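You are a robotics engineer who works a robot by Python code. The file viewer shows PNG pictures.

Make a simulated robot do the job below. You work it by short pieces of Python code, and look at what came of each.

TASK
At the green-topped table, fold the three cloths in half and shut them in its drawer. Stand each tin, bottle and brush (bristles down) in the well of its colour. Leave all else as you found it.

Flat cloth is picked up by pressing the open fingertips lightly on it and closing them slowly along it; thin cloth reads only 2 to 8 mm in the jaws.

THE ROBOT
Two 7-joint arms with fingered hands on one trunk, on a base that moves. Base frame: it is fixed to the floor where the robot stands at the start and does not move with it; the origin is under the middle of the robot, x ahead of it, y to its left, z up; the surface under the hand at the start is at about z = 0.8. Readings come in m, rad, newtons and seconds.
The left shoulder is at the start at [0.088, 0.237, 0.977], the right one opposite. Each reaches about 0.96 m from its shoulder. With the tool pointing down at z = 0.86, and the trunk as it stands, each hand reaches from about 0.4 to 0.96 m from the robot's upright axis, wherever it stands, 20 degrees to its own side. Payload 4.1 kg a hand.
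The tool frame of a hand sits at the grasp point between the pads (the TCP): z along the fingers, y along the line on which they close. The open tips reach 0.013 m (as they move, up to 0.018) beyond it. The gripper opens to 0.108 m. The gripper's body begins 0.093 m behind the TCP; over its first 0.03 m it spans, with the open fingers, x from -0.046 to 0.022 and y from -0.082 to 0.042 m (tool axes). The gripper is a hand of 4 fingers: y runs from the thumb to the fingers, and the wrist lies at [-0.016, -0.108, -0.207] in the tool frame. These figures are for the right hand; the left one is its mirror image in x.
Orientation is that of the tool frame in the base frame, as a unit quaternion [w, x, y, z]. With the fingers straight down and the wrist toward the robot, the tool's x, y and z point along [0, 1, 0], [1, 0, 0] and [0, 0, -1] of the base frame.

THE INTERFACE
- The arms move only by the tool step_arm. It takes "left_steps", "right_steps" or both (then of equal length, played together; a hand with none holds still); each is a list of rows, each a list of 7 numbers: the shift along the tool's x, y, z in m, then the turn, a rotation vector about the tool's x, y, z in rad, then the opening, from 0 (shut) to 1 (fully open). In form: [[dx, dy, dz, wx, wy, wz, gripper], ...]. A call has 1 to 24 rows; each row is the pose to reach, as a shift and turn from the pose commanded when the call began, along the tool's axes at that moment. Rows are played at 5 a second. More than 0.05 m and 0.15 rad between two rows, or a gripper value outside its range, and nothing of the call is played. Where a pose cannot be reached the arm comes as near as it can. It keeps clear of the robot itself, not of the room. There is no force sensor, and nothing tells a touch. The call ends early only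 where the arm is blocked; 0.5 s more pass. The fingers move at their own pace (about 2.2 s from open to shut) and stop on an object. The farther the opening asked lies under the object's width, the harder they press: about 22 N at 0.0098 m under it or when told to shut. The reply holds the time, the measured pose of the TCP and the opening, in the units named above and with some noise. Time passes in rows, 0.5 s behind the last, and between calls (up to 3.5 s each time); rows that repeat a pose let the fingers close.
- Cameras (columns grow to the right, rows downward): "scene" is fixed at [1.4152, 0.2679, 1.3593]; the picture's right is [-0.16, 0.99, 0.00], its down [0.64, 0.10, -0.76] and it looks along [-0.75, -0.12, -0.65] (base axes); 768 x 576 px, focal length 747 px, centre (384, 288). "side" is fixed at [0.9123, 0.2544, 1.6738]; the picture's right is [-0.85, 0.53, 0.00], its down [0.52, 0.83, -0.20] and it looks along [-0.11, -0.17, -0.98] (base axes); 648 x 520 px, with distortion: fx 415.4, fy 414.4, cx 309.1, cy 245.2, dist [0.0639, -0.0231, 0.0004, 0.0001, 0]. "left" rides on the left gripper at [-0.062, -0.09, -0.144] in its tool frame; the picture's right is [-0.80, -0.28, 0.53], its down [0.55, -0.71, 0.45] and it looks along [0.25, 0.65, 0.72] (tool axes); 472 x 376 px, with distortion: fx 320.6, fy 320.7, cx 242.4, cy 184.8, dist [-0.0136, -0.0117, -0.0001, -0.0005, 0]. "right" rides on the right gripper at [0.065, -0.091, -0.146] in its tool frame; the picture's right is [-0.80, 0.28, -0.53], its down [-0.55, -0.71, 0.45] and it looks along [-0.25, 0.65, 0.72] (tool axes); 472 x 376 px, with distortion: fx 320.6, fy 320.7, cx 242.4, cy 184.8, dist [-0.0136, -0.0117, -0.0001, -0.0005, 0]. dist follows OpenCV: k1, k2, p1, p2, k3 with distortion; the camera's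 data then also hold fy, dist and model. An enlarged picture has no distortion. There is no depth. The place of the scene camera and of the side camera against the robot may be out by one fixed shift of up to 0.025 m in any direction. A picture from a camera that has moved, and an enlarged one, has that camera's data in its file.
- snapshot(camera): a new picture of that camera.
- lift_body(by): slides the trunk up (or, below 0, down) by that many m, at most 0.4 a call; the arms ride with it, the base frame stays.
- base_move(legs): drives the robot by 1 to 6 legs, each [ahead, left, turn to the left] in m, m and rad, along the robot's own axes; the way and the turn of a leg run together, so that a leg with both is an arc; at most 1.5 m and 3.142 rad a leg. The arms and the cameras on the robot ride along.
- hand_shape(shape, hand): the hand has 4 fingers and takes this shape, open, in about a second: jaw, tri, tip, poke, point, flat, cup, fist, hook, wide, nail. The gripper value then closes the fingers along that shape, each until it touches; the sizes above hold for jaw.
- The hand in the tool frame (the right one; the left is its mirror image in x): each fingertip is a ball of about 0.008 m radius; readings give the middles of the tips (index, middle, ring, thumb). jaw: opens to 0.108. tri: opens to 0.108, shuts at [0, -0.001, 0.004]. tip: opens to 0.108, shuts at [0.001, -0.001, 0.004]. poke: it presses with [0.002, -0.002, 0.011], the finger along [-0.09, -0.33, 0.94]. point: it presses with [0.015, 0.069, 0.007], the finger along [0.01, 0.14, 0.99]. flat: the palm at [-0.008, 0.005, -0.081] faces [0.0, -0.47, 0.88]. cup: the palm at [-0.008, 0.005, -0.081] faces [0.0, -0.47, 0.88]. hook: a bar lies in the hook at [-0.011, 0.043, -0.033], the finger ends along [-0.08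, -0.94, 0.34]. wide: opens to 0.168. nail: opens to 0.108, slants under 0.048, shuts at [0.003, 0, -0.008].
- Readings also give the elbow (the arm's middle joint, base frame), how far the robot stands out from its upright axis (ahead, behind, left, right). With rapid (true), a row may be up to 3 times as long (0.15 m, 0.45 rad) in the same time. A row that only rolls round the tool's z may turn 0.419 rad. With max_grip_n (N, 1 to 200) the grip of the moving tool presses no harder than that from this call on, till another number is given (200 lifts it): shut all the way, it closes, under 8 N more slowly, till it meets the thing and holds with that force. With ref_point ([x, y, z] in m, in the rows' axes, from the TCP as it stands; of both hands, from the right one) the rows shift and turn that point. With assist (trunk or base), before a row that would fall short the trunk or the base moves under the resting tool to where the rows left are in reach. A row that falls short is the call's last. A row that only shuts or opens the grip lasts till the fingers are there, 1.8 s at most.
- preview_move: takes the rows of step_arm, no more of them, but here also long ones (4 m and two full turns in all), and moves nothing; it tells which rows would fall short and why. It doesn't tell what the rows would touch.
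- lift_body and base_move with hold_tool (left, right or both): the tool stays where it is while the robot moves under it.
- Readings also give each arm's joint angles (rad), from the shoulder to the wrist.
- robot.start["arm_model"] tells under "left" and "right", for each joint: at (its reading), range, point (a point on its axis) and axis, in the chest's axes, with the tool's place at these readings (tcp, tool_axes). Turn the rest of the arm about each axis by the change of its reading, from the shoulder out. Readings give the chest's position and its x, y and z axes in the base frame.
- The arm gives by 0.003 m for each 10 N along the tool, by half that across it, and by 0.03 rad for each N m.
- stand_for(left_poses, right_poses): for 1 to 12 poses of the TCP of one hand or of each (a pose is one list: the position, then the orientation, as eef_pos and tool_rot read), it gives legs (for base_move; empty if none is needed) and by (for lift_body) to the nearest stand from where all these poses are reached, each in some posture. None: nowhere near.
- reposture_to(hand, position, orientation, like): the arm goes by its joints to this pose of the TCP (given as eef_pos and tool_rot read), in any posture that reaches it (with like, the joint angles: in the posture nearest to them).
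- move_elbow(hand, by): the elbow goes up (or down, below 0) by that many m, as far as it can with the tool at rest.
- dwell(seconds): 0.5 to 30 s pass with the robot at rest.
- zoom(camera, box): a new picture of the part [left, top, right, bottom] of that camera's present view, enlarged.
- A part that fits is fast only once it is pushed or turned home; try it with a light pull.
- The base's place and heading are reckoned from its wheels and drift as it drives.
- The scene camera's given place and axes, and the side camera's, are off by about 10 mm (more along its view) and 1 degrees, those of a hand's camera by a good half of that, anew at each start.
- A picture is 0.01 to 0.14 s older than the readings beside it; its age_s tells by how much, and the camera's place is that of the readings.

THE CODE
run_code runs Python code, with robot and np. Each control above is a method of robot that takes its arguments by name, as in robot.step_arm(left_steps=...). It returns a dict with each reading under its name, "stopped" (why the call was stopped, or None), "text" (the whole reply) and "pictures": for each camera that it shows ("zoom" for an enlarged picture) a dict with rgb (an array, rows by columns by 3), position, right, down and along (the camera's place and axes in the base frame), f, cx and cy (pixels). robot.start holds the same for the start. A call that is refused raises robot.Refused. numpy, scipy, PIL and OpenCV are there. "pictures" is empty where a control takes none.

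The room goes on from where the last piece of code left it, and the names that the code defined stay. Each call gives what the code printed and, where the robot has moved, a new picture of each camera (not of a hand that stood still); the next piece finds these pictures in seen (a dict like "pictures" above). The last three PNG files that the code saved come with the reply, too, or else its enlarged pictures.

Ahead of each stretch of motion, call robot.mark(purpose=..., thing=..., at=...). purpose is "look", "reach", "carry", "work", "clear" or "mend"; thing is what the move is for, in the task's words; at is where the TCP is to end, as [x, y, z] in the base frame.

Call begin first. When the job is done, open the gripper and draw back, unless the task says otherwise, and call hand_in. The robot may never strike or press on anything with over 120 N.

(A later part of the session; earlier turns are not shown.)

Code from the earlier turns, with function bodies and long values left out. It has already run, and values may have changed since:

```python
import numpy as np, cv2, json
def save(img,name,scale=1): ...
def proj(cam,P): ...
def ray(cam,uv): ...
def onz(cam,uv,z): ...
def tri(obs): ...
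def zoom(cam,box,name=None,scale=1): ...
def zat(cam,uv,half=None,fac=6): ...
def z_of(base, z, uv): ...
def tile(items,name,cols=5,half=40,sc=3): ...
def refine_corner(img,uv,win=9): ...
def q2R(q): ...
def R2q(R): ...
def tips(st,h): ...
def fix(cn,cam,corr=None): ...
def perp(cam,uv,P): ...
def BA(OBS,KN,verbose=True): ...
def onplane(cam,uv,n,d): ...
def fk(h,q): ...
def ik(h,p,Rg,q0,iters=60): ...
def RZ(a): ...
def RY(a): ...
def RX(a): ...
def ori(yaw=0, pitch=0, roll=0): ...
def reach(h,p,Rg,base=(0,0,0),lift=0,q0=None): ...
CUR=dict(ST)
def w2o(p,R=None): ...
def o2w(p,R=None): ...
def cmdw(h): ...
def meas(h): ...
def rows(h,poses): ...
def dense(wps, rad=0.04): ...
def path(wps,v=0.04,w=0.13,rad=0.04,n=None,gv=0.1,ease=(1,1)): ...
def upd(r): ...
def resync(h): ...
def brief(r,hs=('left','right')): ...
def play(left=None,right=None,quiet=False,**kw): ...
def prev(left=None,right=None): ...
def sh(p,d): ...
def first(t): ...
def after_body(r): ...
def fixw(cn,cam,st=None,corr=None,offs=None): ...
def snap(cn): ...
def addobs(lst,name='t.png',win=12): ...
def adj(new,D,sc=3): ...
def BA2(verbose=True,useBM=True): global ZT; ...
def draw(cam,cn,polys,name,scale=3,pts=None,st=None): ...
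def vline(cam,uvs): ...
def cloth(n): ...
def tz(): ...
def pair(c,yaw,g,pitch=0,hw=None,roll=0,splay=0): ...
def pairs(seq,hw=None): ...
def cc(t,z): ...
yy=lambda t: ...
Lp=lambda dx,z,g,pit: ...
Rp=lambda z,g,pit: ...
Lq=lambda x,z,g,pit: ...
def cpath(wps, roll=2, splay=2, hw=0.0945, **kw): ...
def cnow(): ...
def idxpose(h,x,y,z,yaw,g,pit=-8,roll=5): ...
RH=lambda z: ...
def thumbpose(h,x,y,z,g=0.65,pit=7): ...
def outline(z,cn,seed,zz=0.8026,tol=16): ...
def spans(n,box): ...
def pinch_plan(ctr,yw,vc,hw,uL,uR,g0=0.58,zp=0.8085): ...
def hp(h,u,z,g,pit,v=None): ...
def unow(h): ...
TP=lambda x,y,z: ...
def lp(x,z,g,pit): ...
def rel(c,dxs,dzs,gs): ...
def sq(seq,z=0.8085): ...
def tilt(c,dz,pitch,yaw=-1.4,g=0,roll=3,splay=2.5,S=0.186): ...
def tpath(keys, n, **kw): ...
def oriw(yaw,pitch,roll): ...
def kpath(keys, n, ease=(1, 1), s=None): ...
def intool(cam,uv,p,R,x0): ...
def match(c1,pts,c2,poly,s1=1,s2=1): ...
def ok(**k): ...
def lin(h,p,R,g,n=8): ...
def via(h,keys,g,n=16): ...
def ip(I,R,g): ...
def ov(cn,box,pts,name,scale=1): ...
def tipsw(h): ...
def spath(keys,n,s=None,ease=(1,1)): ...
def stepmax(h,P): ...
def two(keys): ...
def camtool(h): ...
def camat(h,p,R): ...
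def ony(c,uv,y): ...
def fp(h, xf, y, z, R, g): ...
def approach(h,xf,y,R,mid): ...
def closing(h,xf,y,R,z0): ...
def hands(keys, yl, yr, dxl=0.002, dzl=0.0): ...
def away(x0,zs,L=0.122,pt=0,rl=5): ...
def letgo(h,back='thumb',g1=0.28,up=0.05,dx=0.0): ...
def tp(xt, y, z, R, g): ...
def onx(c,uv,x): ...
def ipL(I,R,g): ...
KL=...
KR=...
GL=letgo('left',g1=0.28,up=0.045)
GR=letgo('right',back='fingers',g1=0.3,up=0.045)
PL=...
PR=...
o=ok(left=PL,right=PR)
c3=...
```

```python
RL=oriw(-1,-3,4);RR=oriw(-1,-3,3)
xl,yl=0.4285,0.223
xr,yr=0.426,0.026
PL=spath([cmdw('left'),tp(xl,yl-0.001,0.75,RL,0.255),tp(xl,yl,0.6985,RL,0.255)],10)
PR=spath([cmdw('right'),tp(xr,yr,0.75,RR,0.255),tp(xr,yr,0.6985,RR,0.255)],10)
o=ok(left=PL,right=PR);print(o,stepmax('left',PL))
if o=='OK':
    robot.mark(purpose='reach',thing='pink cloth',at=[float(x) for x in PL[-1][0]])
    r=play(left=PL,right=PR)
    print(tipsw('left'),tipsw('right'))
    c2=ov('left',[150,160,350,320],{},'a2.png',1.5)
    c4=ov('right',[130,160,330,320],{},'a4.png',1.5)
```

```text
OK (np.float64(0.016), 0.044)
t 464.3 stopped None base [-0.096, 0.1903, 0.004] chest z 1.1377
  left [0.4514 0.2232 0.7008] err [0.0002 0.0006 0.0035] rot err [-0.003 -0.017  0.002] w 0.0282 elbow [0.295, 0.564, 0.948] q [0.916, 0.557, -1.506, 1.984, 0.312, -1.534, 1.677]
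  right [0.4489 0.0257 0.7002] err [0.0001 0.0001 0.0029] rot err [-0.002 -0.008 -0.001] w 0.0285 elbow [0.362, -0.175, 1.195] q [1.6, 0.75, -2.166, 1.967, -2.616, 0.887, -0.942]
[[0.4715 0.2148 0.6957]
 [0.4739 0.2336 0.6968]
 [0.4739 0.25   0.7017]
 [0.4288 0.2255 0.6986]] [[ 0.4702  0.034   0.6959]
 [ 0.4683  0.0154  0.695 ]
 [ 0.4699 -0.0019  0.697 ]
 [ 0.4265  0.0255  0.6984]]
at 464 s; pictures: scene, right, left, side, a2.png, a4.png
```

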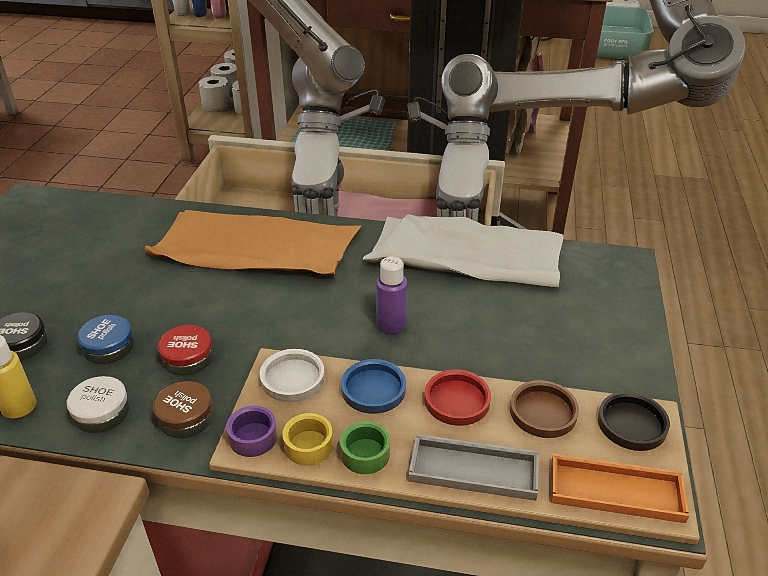

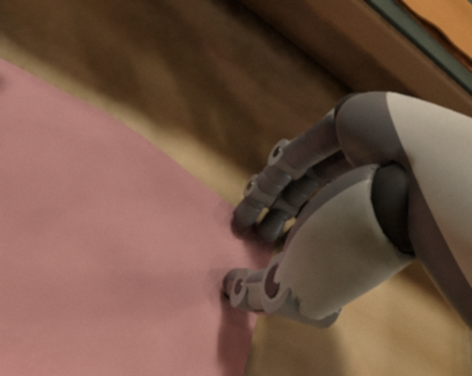

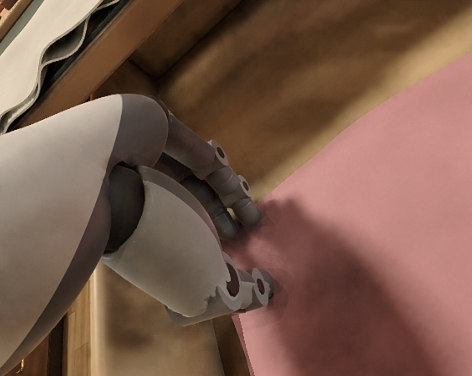

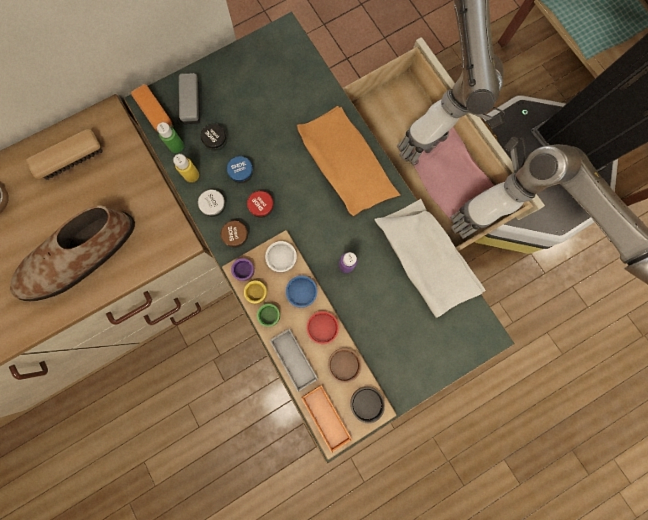

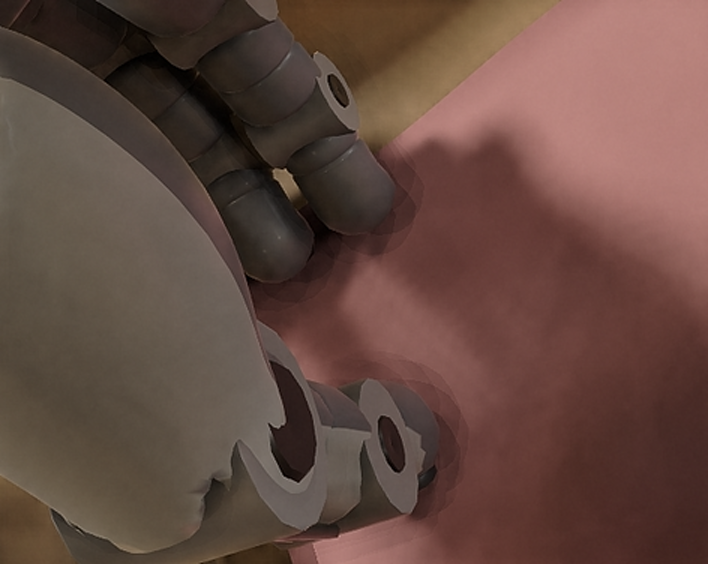

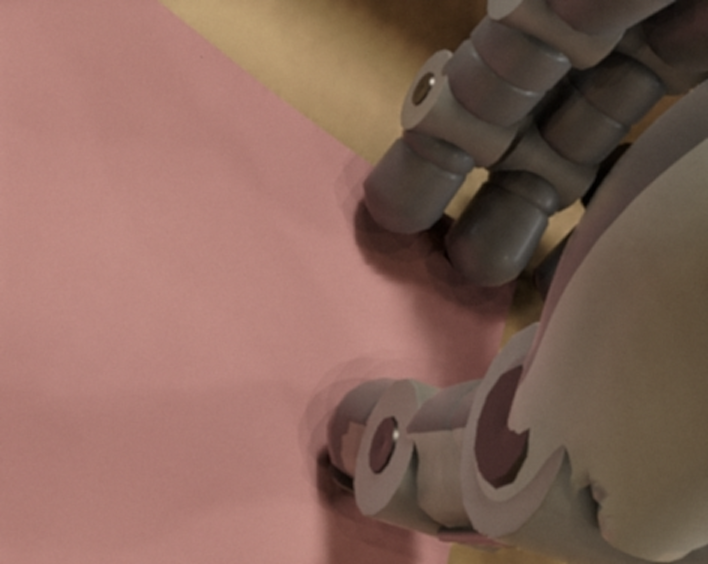

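```python
RL2=oriw(-1,-1,3);RR2=oriw(-1,-1,2)
seq=((0.225,0.0002),(0.19,-0.0006),(0.155,-0.0006),(0.12,-0.0004),(0.085,-0.0003),(0.05,-0.0002),(0.02,-0.0002),(0,-0.0002),(0,0),(0,0.0006))
CL=[tp(xl,yl,0.698+dz,RL2,g) for g,dz in seq];CR=[tp(xr,yr,0.698+dz,RR2,g) for g,dz in seq]
UL=spath([CL[-1],(CL[-1][0]+[0.006,-0.002,0.045],oriw(-1,0,0),0)],6);UR=spath([CR[-1],(CR[-1][0]+[0.008,-0.002,0.045],oriw(-1,0,2),0)],6)
o=ok(left=CL+UL,right=CR+UR);print(o)
if o=='OK':
    robot.mark(purpose='work',thing='pink cloth',at=[float(x) for x in UL[-1][0]])
    r=play(left=CL+UL,right=CR+UR)
    print(CUR['left_fingertips'],CUR['right_fingertips'])
    c3=ov('side',[390,110,510,250],{},'a3.png',1.5)
```

```text
OK
t 468.0 stopped None base [-0.096, 0.1903, 0.004] chest z 1.1386
  left [0.4423 0.2226 0.7426] err [-0.0012  0.0017 -0.0009] rot err [ 0.003 -0.    -0.   ] w 0.0054 elbow [0.295, 0.581, 0.961] q [0.927, 0.609, -1.473, 2.114, 0.297, -1.573, 1.717]
  right [0.4423 0.0243 0.7432] err [-0.0007  0.0004 -0.0003] rot err [ 0.    -0.001 -0.003] w 0.0045 elbow [0.355, -0.181, 1.229] q [1.681, 0.792, -2.161, 2.084, -2.606, 0.97, -0.925]
[[-0.0091, 0.0096, 0.0035], [0.0105, 0.0087, 0.0044], [0.0272, 0.0052, 0.0012], [-0.0019, -0.0065, 0.0021]] [[0.0088, 0.008, 0.0044], [-0.0096, 0.0079, 0.0029], [-0.0269, 0.0037, 0.0015], [0.0024, -0.0048, 0.0028]]
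at 468 s; pictures: scene, right, left, side, a3.png
```

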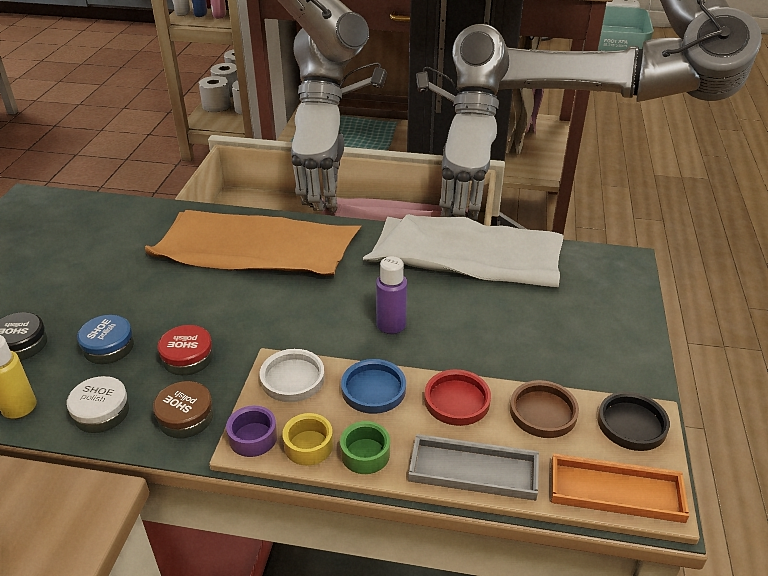

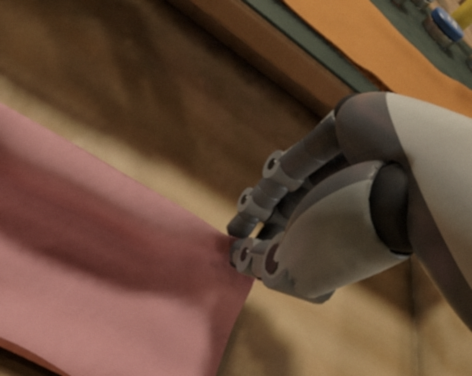

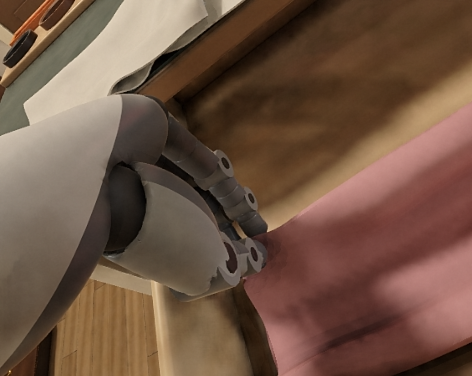

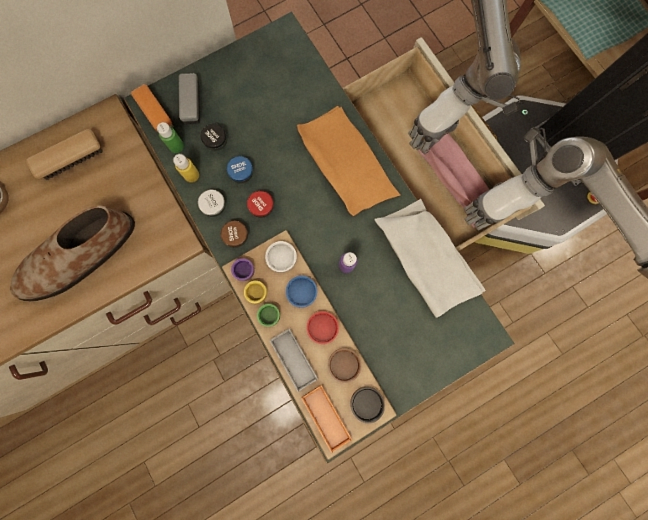

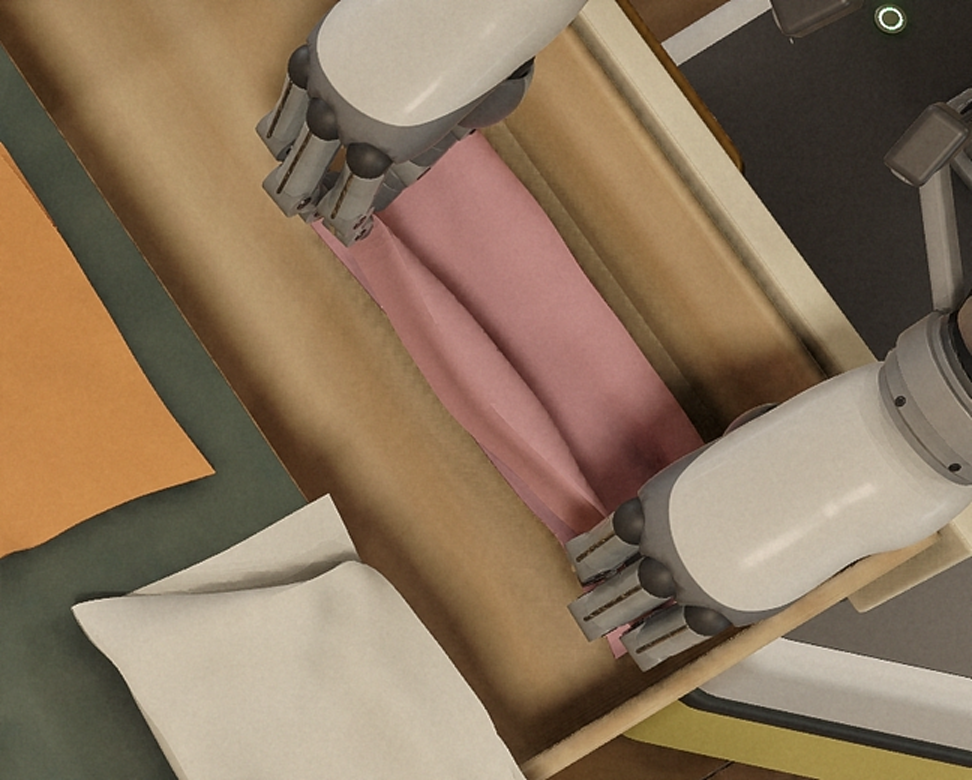

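```python
def two2(keys,yl,yr,dxl=0.002,dzl=0.0,rl=3):
    KL=[cmdw('left')];KR=[cmdw('right')]
    for x,z,pt in keys:
        KL.append(((x+dxl,yl,z+dzl),oriw(-1,pt,-rl),0));KR.append(((x-dxl,yr,z),oriw(-1,pt,rl),0))
    return KL,KR
KL,KR=two2([(0.48,0.84,0),(0.533,0.93,0)],0.21,0.011)
PL=spath(KL,13);PR=spath(KR,13)
o=ok(left=PL,right=PR);print(o,stepmax('left',PL))
if o=='OK':
    robot.mark(purpose='work',thing='pink cloth',at=[0.535,0.21,0.93])
    r=play(left=PL,right=PR)
    print(CUR['left_fingertips'],CUR['right_fingertips'])
```

```text
OK (np.float64(0.018), 0.013)
t 471.4 stopped None base [-0.096, 0.1903, 0.004] chest z 1.1378
  left [0.5343 0.2115 0.9303] err [-0.0007  0.0015  0.0003] rot err [-0.001 -0.006 -0.   ] w 0.0029 elbow [0.346, 0.572, 1.074] q [1.218, 0.67, -1.164, 2.082, 0.733, -1.609, 1.56]
  right [0.5304 0.0115 0.9301] err [-0.0006  0.0005  0.0001] rot err [-0.     0.002 -0.003] w 0.0038 elbow [0.282, -0.218, 1.359] q [2.061, 1.016, -2.197, 1.899, -1.943, 0.677, -1.58]
[[-0.0091, 0.0096, 0.0035], [0.0105, 0.0087, 0.0044], [0.027, 0.0036, 0.0011], [-0.0019, -0.0065, 0.0021]] [[0.0088, 0.008, 0.0044], [-0.0096, 0.0079, 0.0029], [-0.0269, 0.0037, 0.0015], [0.0024, -0.0048, 0.0028]]
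at 472 s; pictures: scene, right, left, side
```

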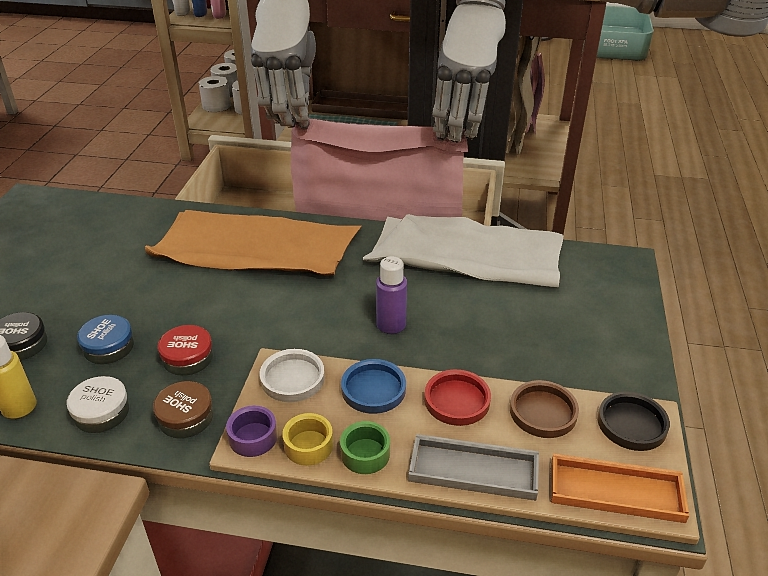

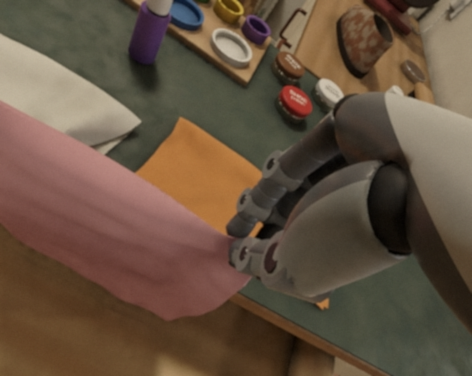

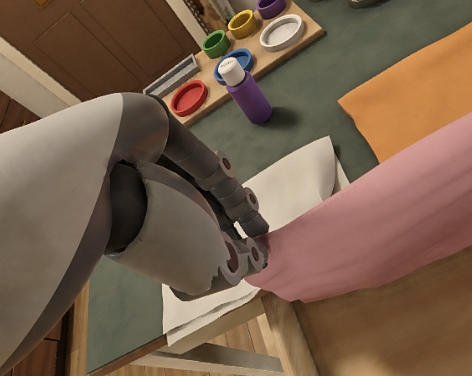

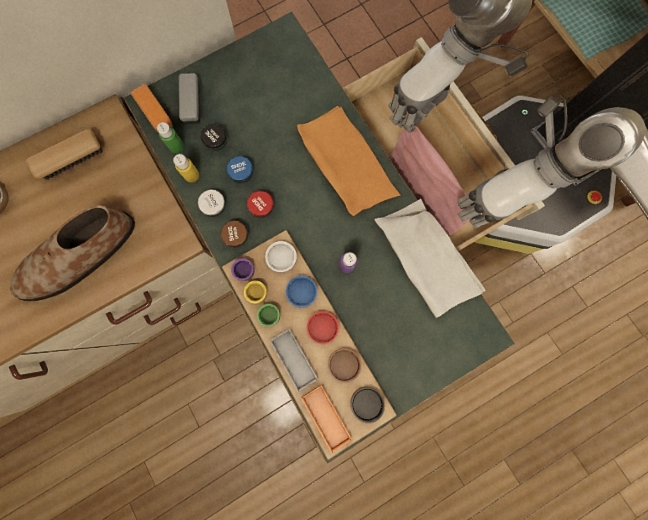

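```python
c1=ov('scene',[260,90,500,230],{},'a1.png',1.2)
c3=ov('side',[375,110,495,250],{},'a3.png',1.3)
c4=ov('right',[0,150,280,350],{},'a4.png',1.6)
```

```text
at 475 s; pictures: a1.png, a3.png, a4.png
```

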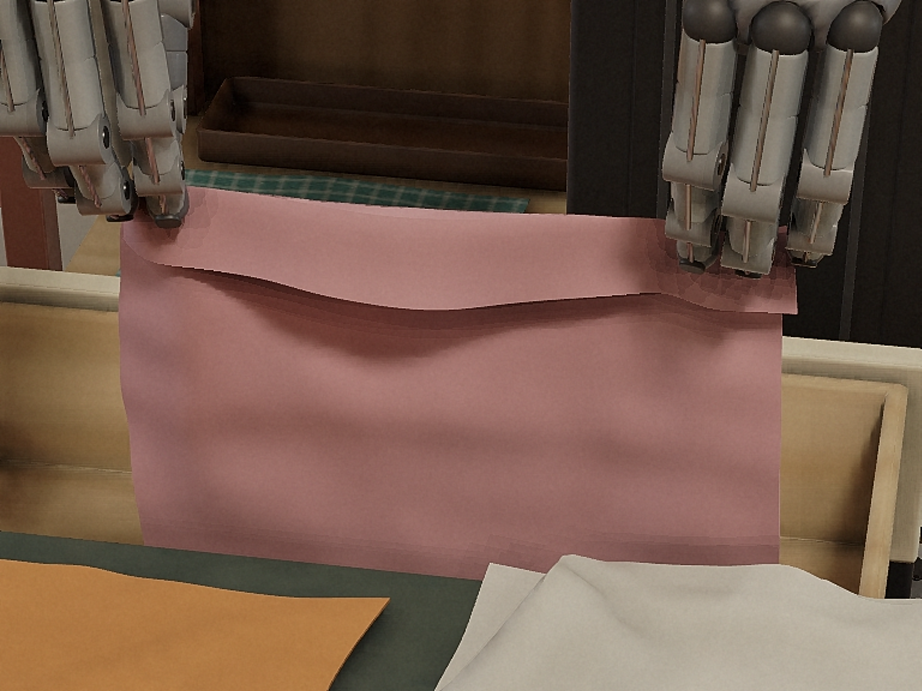

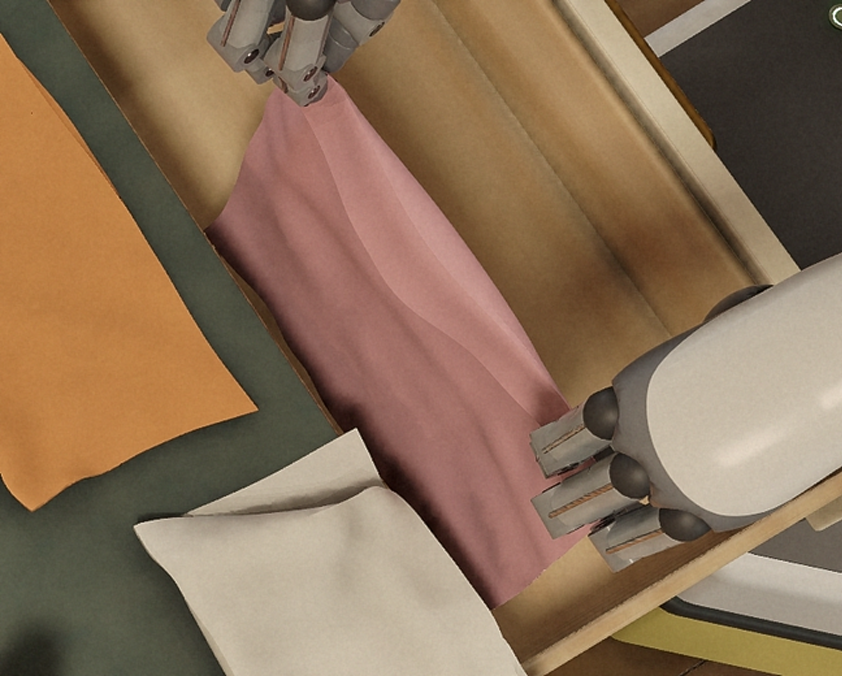

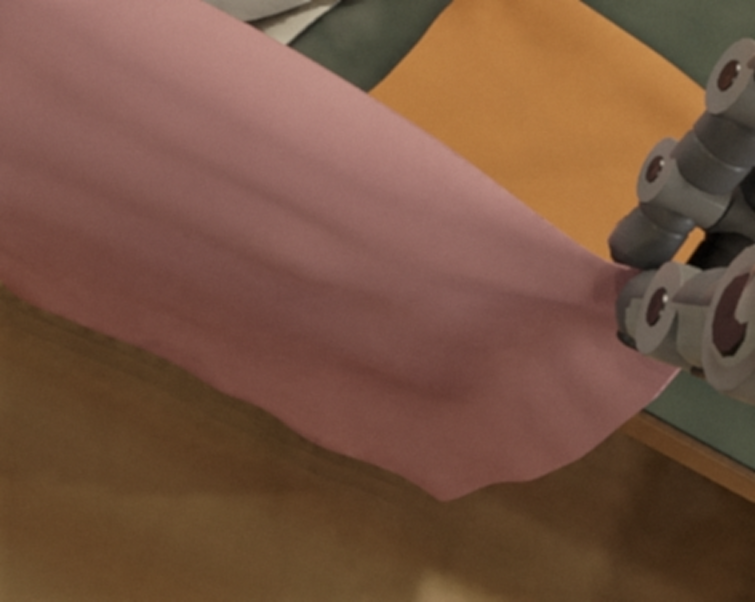

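```python
hr=tri([(c4,(443/1.6,501/1.6)),(c3,(207/1.3,231/1.3))]);print(hr)
print('flap');match(c1,[(150,262),(300,293),(430,310),(560,299),(660,292)],c3,[(300,108),(328,160),(350,225),(395,292),(470,350),(540,425)],1.2,1.3)
L=0.93-hr[0][2];print('L',L)
L=min(max(L,0.215),0.232);zs=0.688
KL,KR=two2([(0.515,zs+L+0.003,0),(0.473,zs+L-0.014,0),(0.44,zs+L-0.046,0),(0.408,zs+L-0.086,0),(0.390,zs+L-0.116,0)],0.21,0.011)
s=[0,2,5.5,8.5,11.5,14]
PL=spath(KL,17,s=s);PR=spath(KR,17,s=s)
o=ok(left=PL,right=PR);print(o,stepmax('left',PL),PL[-1][0])
if o=='OK':
    robot.mark(purpose='work',thing='pink cloth',at=[float(x) for x in PL[-1][0]])
    r=play(left=PL,right=PR)
    c3=ov('side',[375,110,515,260],{},'a3.png',1.3)
```

```text
(array([ 0.5255, -0.0065,  0.7134]), [0.003740288600512702, 0.0037402886005127273])
flap
(150, 262) [0.5363 0.0164 0.9011] 0.008
(300, 293) [0.545  0.0673 0.8987] 0.0002
(430, 310) [0.5459 0.1131 0.8965] 0.0002
(560, 299) [0.5355 0.1566 0.8989] 0.0005
(660, 292) [0.5336 0.1894 0.9035] 0.0033
L 0.21657736704992714
OK (np.float64(0.016), 0.0) [0.392  0.21   0.7886]
t 479.2 stopped None base [-0.096, 0.1903, 0.004] chest z 1.1386
  left [0.3909 0.2108 0.7872] err [-0.0011  0.0008 -0.0014] rot err [-0.001  0.003 -0.   ] w 0.0035 elbow [0.298, 0.58, 0.965] q [0.939, 0.611, -1.466, 2.314, 0.309, -1.717, 1.806]
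  right [0.3872 0.0116 0.7882] err [-0.0008  0.0006 -0.0004] rot err [-0.     0.002 -0.003] w 0.0 elbow [0.328, -0.228, 1.246] q [1.689, 0.944, -2.084, 2.318, -2.599, 1.1, -0.958]
at 479 s; pictures: scene, right, left, side, a3.png
```

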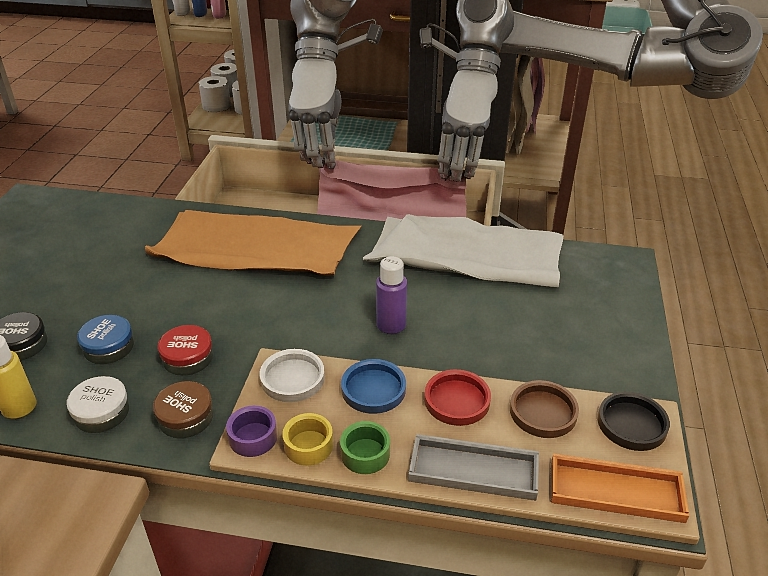

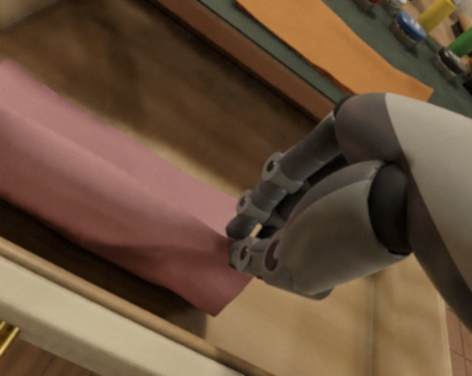

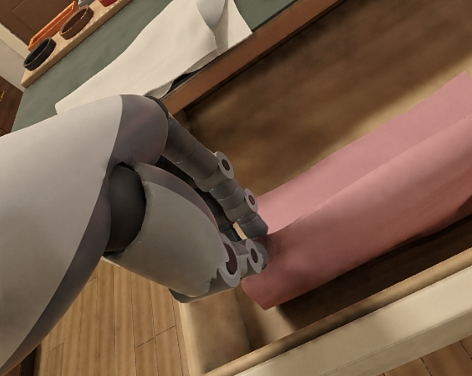

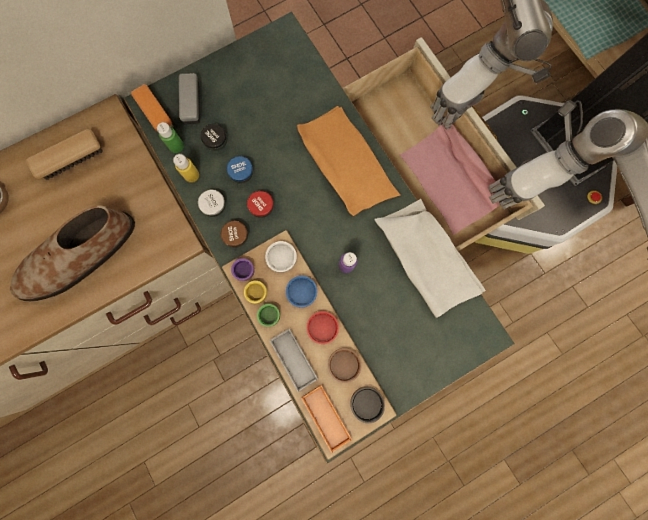

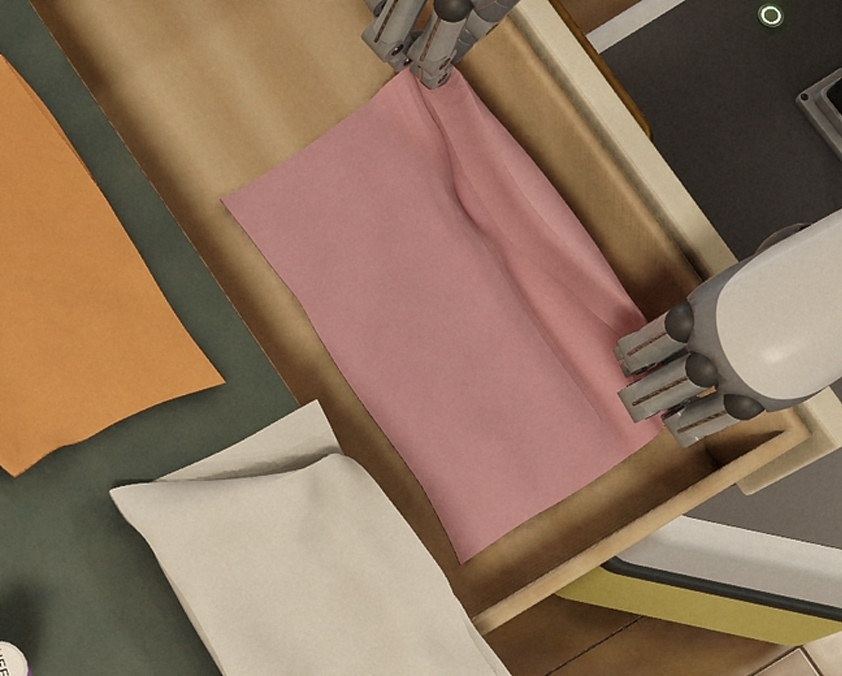

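```python
for uv in [(220,200),(298,300),(360,400),(420,478),(461,565)]: print('hem',onz(c3,np.array(uv)/1.3,0.688))
cr=fixw('right',snap('right'));cl=fixw('left',snap('left'))
print('fold R',onz(cr,(215,316),0.695),onz(cr,(110,265),0.695),'fold L',onz(cl,(266,310),0.695),onz(cl,(380,252),0.695))
c1=ov('scene',[300,130,490,240],{},'a1.png',1.1)
```

```text
hem [[ 0.4898 -0.0042  0.688 ]]
hem [[0.4866 0.0686 0.688 ]]
hem [[0.491  0.1351 0.688 ]]
hem [[0.4889 0.1893 0.688 ]]
hem [[0.4986 0.2412 0.688 ]]
fold R [[ 0.3753 -0.0168  0.695 ]] [[0.3749 0.0727 0.695 ]] fold L [[0.3852 0.2446 0.695 ]] [[0.3836 0.144  0.695 ]]
at 479 s; pictures: a1.png
```

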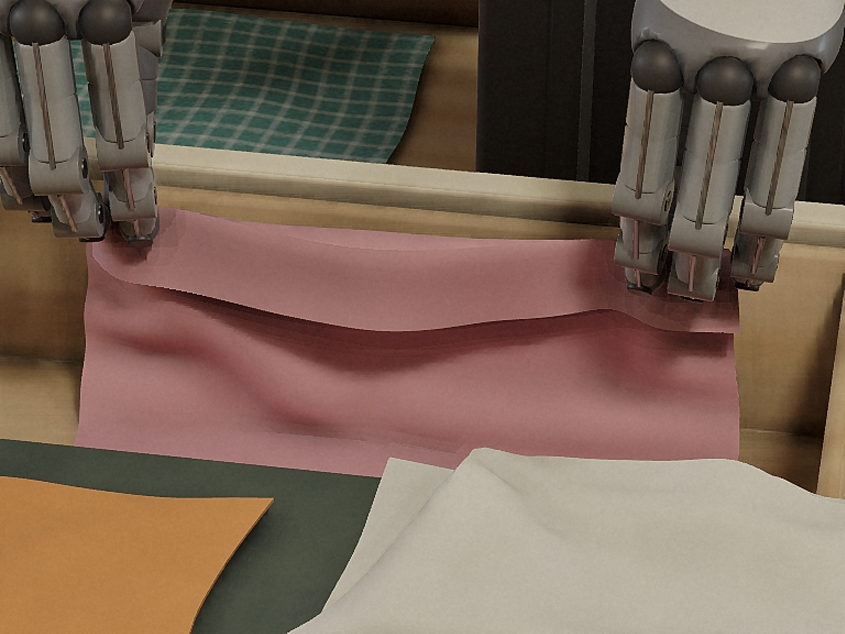

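```python
KL,KR=two2([(0.408,0.782,6),(0.428,0.762,14),(0.441,0.728,20)],0.211,0.012,dxl=0.003)
PL=spath(KL,10);PR=spath(KR,10)
o=ok(left=PL,right=PR);print(o,stepmax('left',PL),PL[-1][0])
if o=='OK':
    robot.mark(purpose='work',thing='pink cloth',at=[float(x) for x in PL[-1][0]])
    r=play(left=PL,right=PR)
    c3=ov('side',[375,110,515,260],{},'a3.png',1.3)
    c1=ov('scene',[300,150,490,240],{},'a1.png',1.1)
```

```text
right hand would fall short: row 6, 7, 8, 9, 10 (row 6: joint 5 at its end (1 is at the shoulder); short by 0.006 m and 0.035 rad; another posture of  (np.float64(0.013), 0.052) [0.444 0.211 0.728]
at 479 s; pictures: scene, side
```

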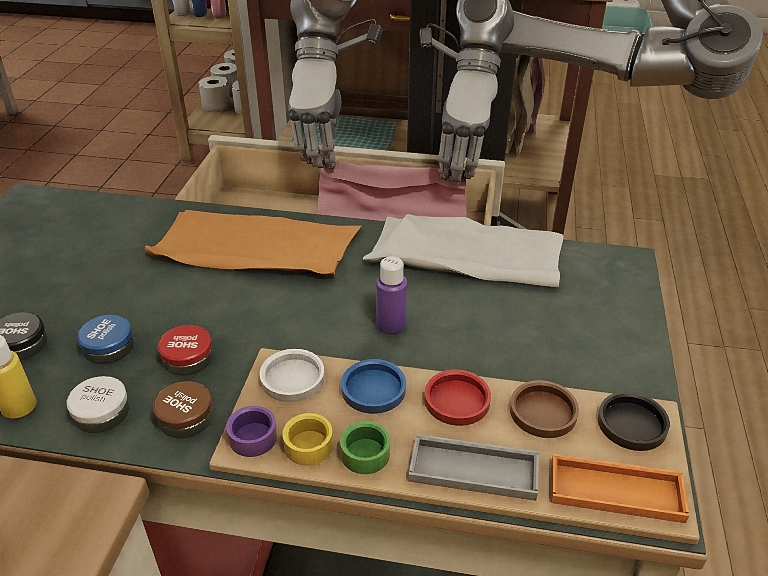

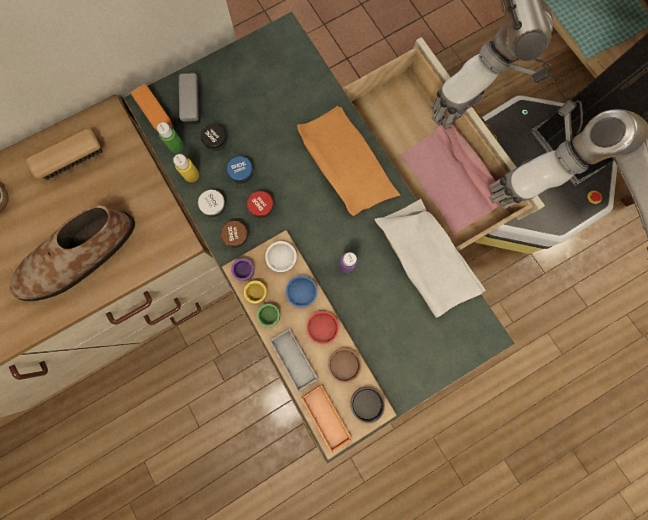

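```python
for pt in (20,15,10,6):
  for yw,rl in ((-1,3),(-1,-3),(-1,10),(8,3),(-10,3)):
    KR=[cmdw('right')]+[((x-0.003,0.012,z),oriw(-1+(yw+1)*f,pt*f,3+(rl-3)*f),0) for x,z,f in ((0.408,0.782,.3),(0.428,0.762,.7),(0.441,0.728,1))]
    PR=spath(KR,10);print(pt,yw,rl,ok(right=PR)[:60])
```

```text
20 -1 3 right hand would fall short: row 6, 7, 8, 9, 10 (row 6: join
20 -1 -3 OK
20 -1 10 right hand would fall short: row 6, 7, 8, 9, 10 (row 6: join
20 8 3 right hand would fall short: row 6, 7, 8, 9, 10 (row 6: join
20 -10 3 OK
15 -1 3 right hand would fall short: row 7, 8, 9, 10 (row 7: joint 5
15 -1 -3 OK
15 -1 10 OK
15 8 3 right hand would fall short: row 9, 10 (row 9: joint 5 at it
15 -10 3 OK
10 -1 3 right hand would fall short: row 9, 10 (row 9: joint 5 at it
10 -1 -3 OK
10 -1 10 OK
10 8 3 OK
10 -10 3 OK
6 -1 3 OK
6 -1 -3 OK
6 -1 10 OK
6 8 3 OK
6 -10 3 OK
at 479 s; pictures: scene, side
```

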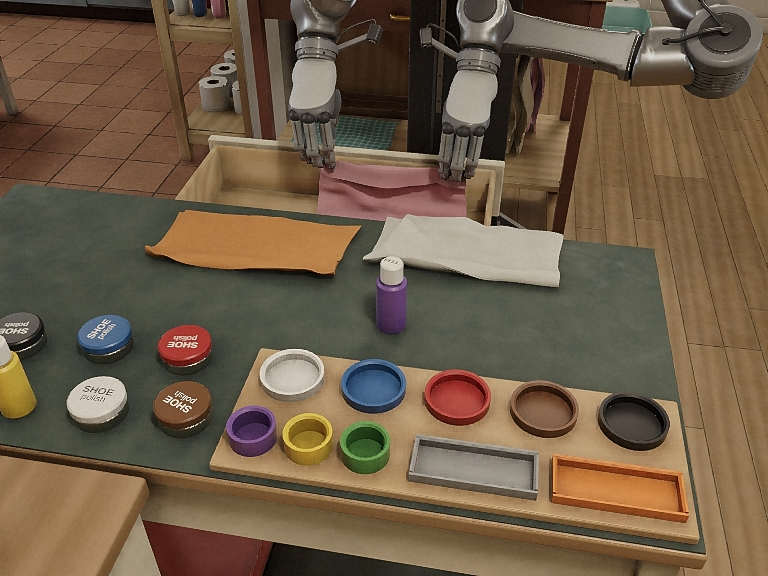

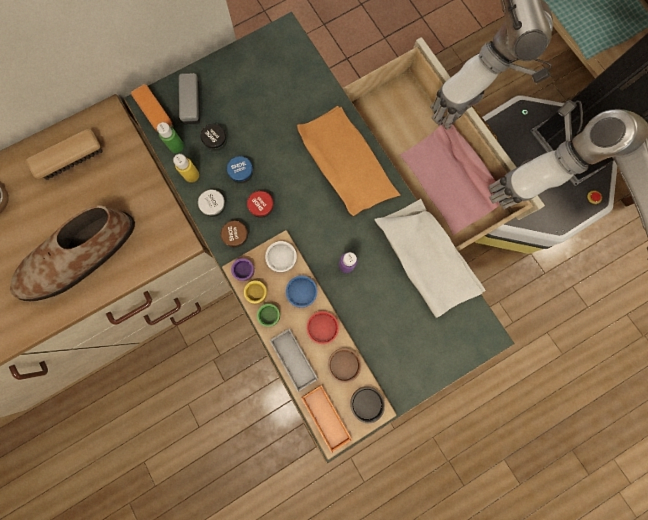

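```python
ks=((0.408,0.782,.3),(0.428,0.762,.7),(0.441,0.728,1))
KR=[cmdw('right')]+[((x-0.003,0.012,z),oriw(-1-3*f,18*f,3-6*f),0) for x,z,f in ks]
KL=[cmdw('left')]+[((x+0.003,0.211,z),oriw(-1,20*f,-3-2*f),0) for x,z,f in ks]
PL=spath(KL,10);PR=spath(KR,10)
o=ok(left=PL,right=PR);print(o)
if o=='OK':
    robot.mark(purpose='work',thing='pink cloth',at=[float(x) for x in PL[-1][0]])
    r=play(left=PL,right=PR)
    c3=ov('side',[375,110,515,260],{},'a3.png',1.3)
```

```text
OK
t 481.8 stopped None base [-0.096, 0.1903, 0.004] chest z 1.1375
  left [0.4425 0.2123 0.7271] err [-0.0015  0.0013 -0.0009] rot err [-0.     0.002  0.   ] w 0.0035 elbow [0.273, 0.584, 0.93] q [0.85, 0.593, -1.663, 2.051, -0.232, -1.529, 1.909]
  right [0.4371 0.0123 0.7277] err [-0.0009  0.0003 -0.0003] rot err [ 0.001 -0.006 -0.004] w 0.0 elbow [0.382, -0.103, 1.184] q [1.635, 0.548, -2.311, 2.175, -2.861, 1.48, -0.539]
at 482 s; pictures: scene, right, left, side, a3.png
```

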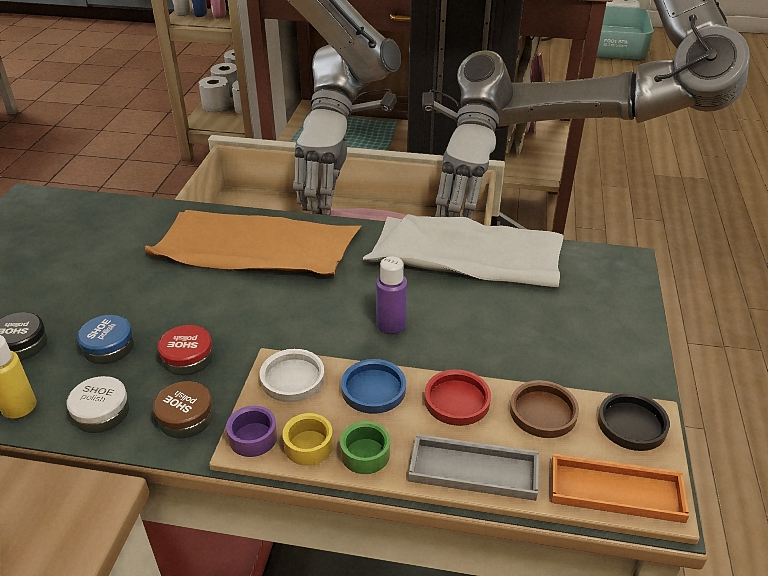

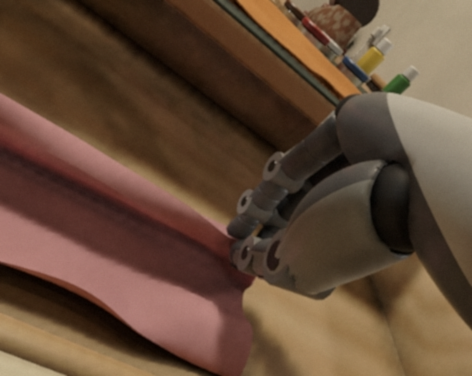

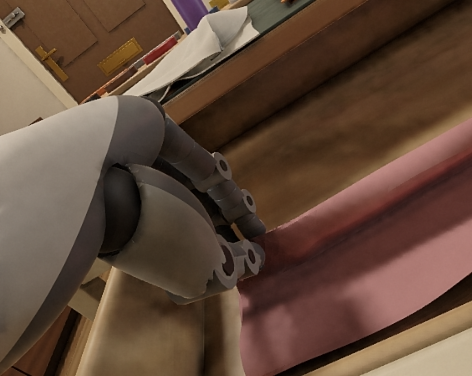

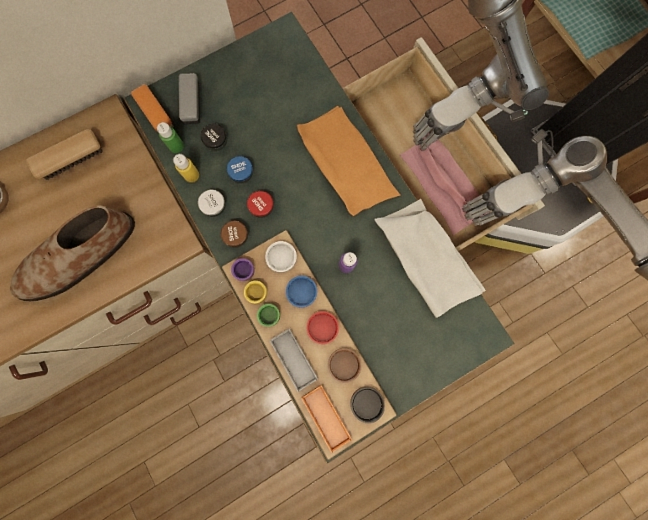

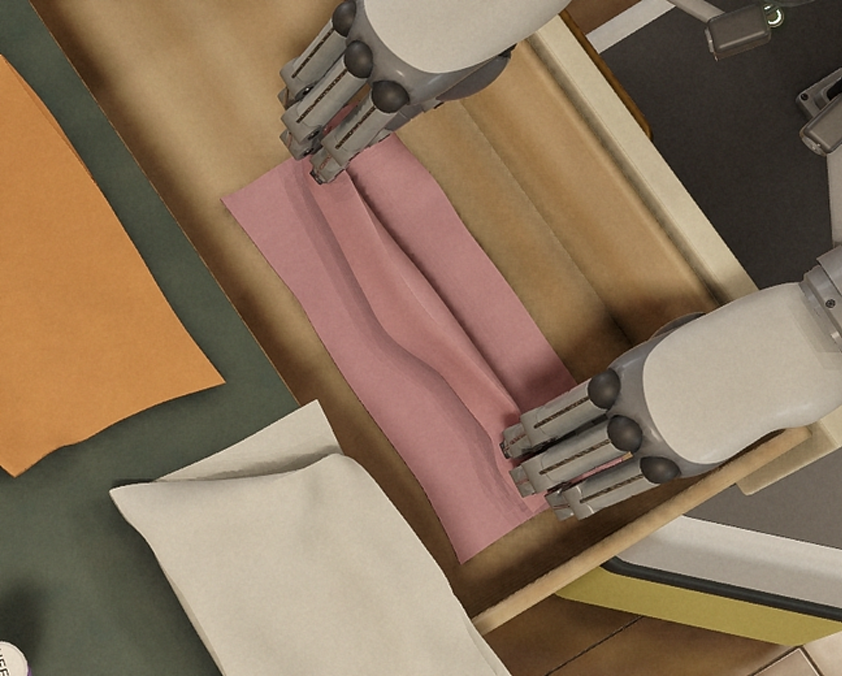

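```python
print(cmdw('left')); print(cmdw('right'))
print(tipsw('left')); print(tipsw('right'))
```

```text
(array([0.444, 0.211, 0.728]), array([[ 0.0461,  0.9395,  0.3393],
       [ 0.996 , -0.0175, -0.0871],
       [-0.076 ,  0.342 , -0.9366]]), 0.0)
(array([0.438, 0.012, 0.728]), array([[ 0.0824,  0.9487,  0.3051],
       [ 0.9962, -0.0698, -0.0522],
       [-0.0282,  0.3083, -0.9509]]), 0.0)
[[0.4523 0.2027 0.7277]
 [0.4526 0.2222 0.7251]
 [0.4475 0.239  0.7252]
 [0.4376 0.2104 0.7236]]
[[ 0.4471  0.0209  0.7257]
 [ 0.4446  0.003   0.7271]
 [ 0.4366 -0.0141  0.7282]
 [ 0.4336  0.0149  0.7234]]
at 482 s; pictures: none, as the robot has not moved
```

```python
for cn in ['side','scene','left','right']:
    s=snap(cn)
import os
c=ov('side',[380,0,648,260],{'L':cmdw('left')[0],'R':cmdw('right')[0],'h1':(0.49,-0.004,0.69),'h2':(0.49,0.241,0.69)},'a.png')
c=ov('left',[0,0,472,376],{},'b.png')
c=ov('right',[0,0,472,376],{},'c.png')
```

```text
at 482 s; pictures: a.png, b.png, c.png
```

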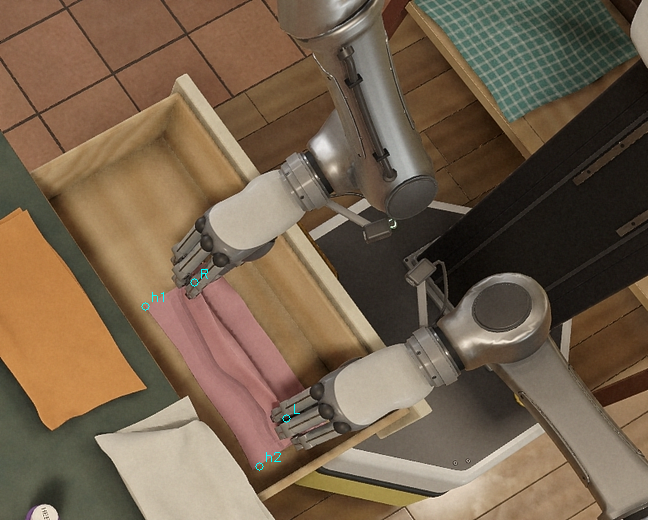

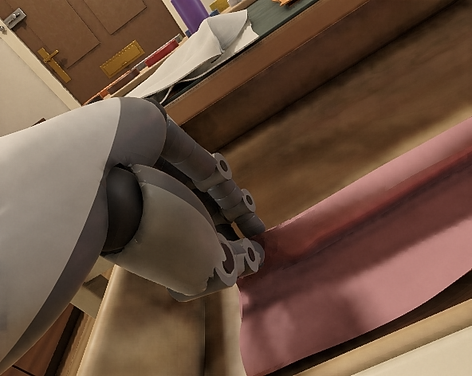

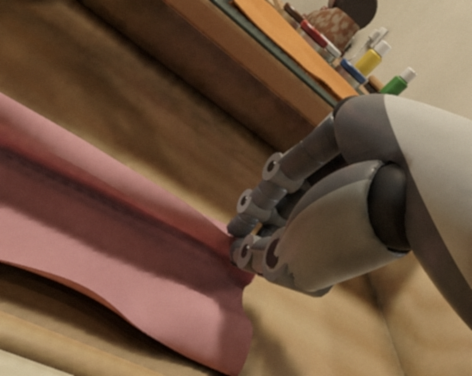

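```python
c=ov('side',[425,115,545,245],{'L':cmdw('left')[0],'R':cmdw('right')[0],'h1':(0.49,-0.004,0.69),'h2':(0.49,0.241,0.69),'m46':(0.46,0.11,0.70),'m44':(0.44,0.11,0.725),'m38':(0.38,0.11,0.69)},'a.png',1.5)
c=ov('left',[200,150,472,376],{},'b.png',1.5)
c=ov('right',[0,80,300,376],{},'c.png',1.5)
```

```text
at 482 s; pictures: a.png, b.png, c.png
```

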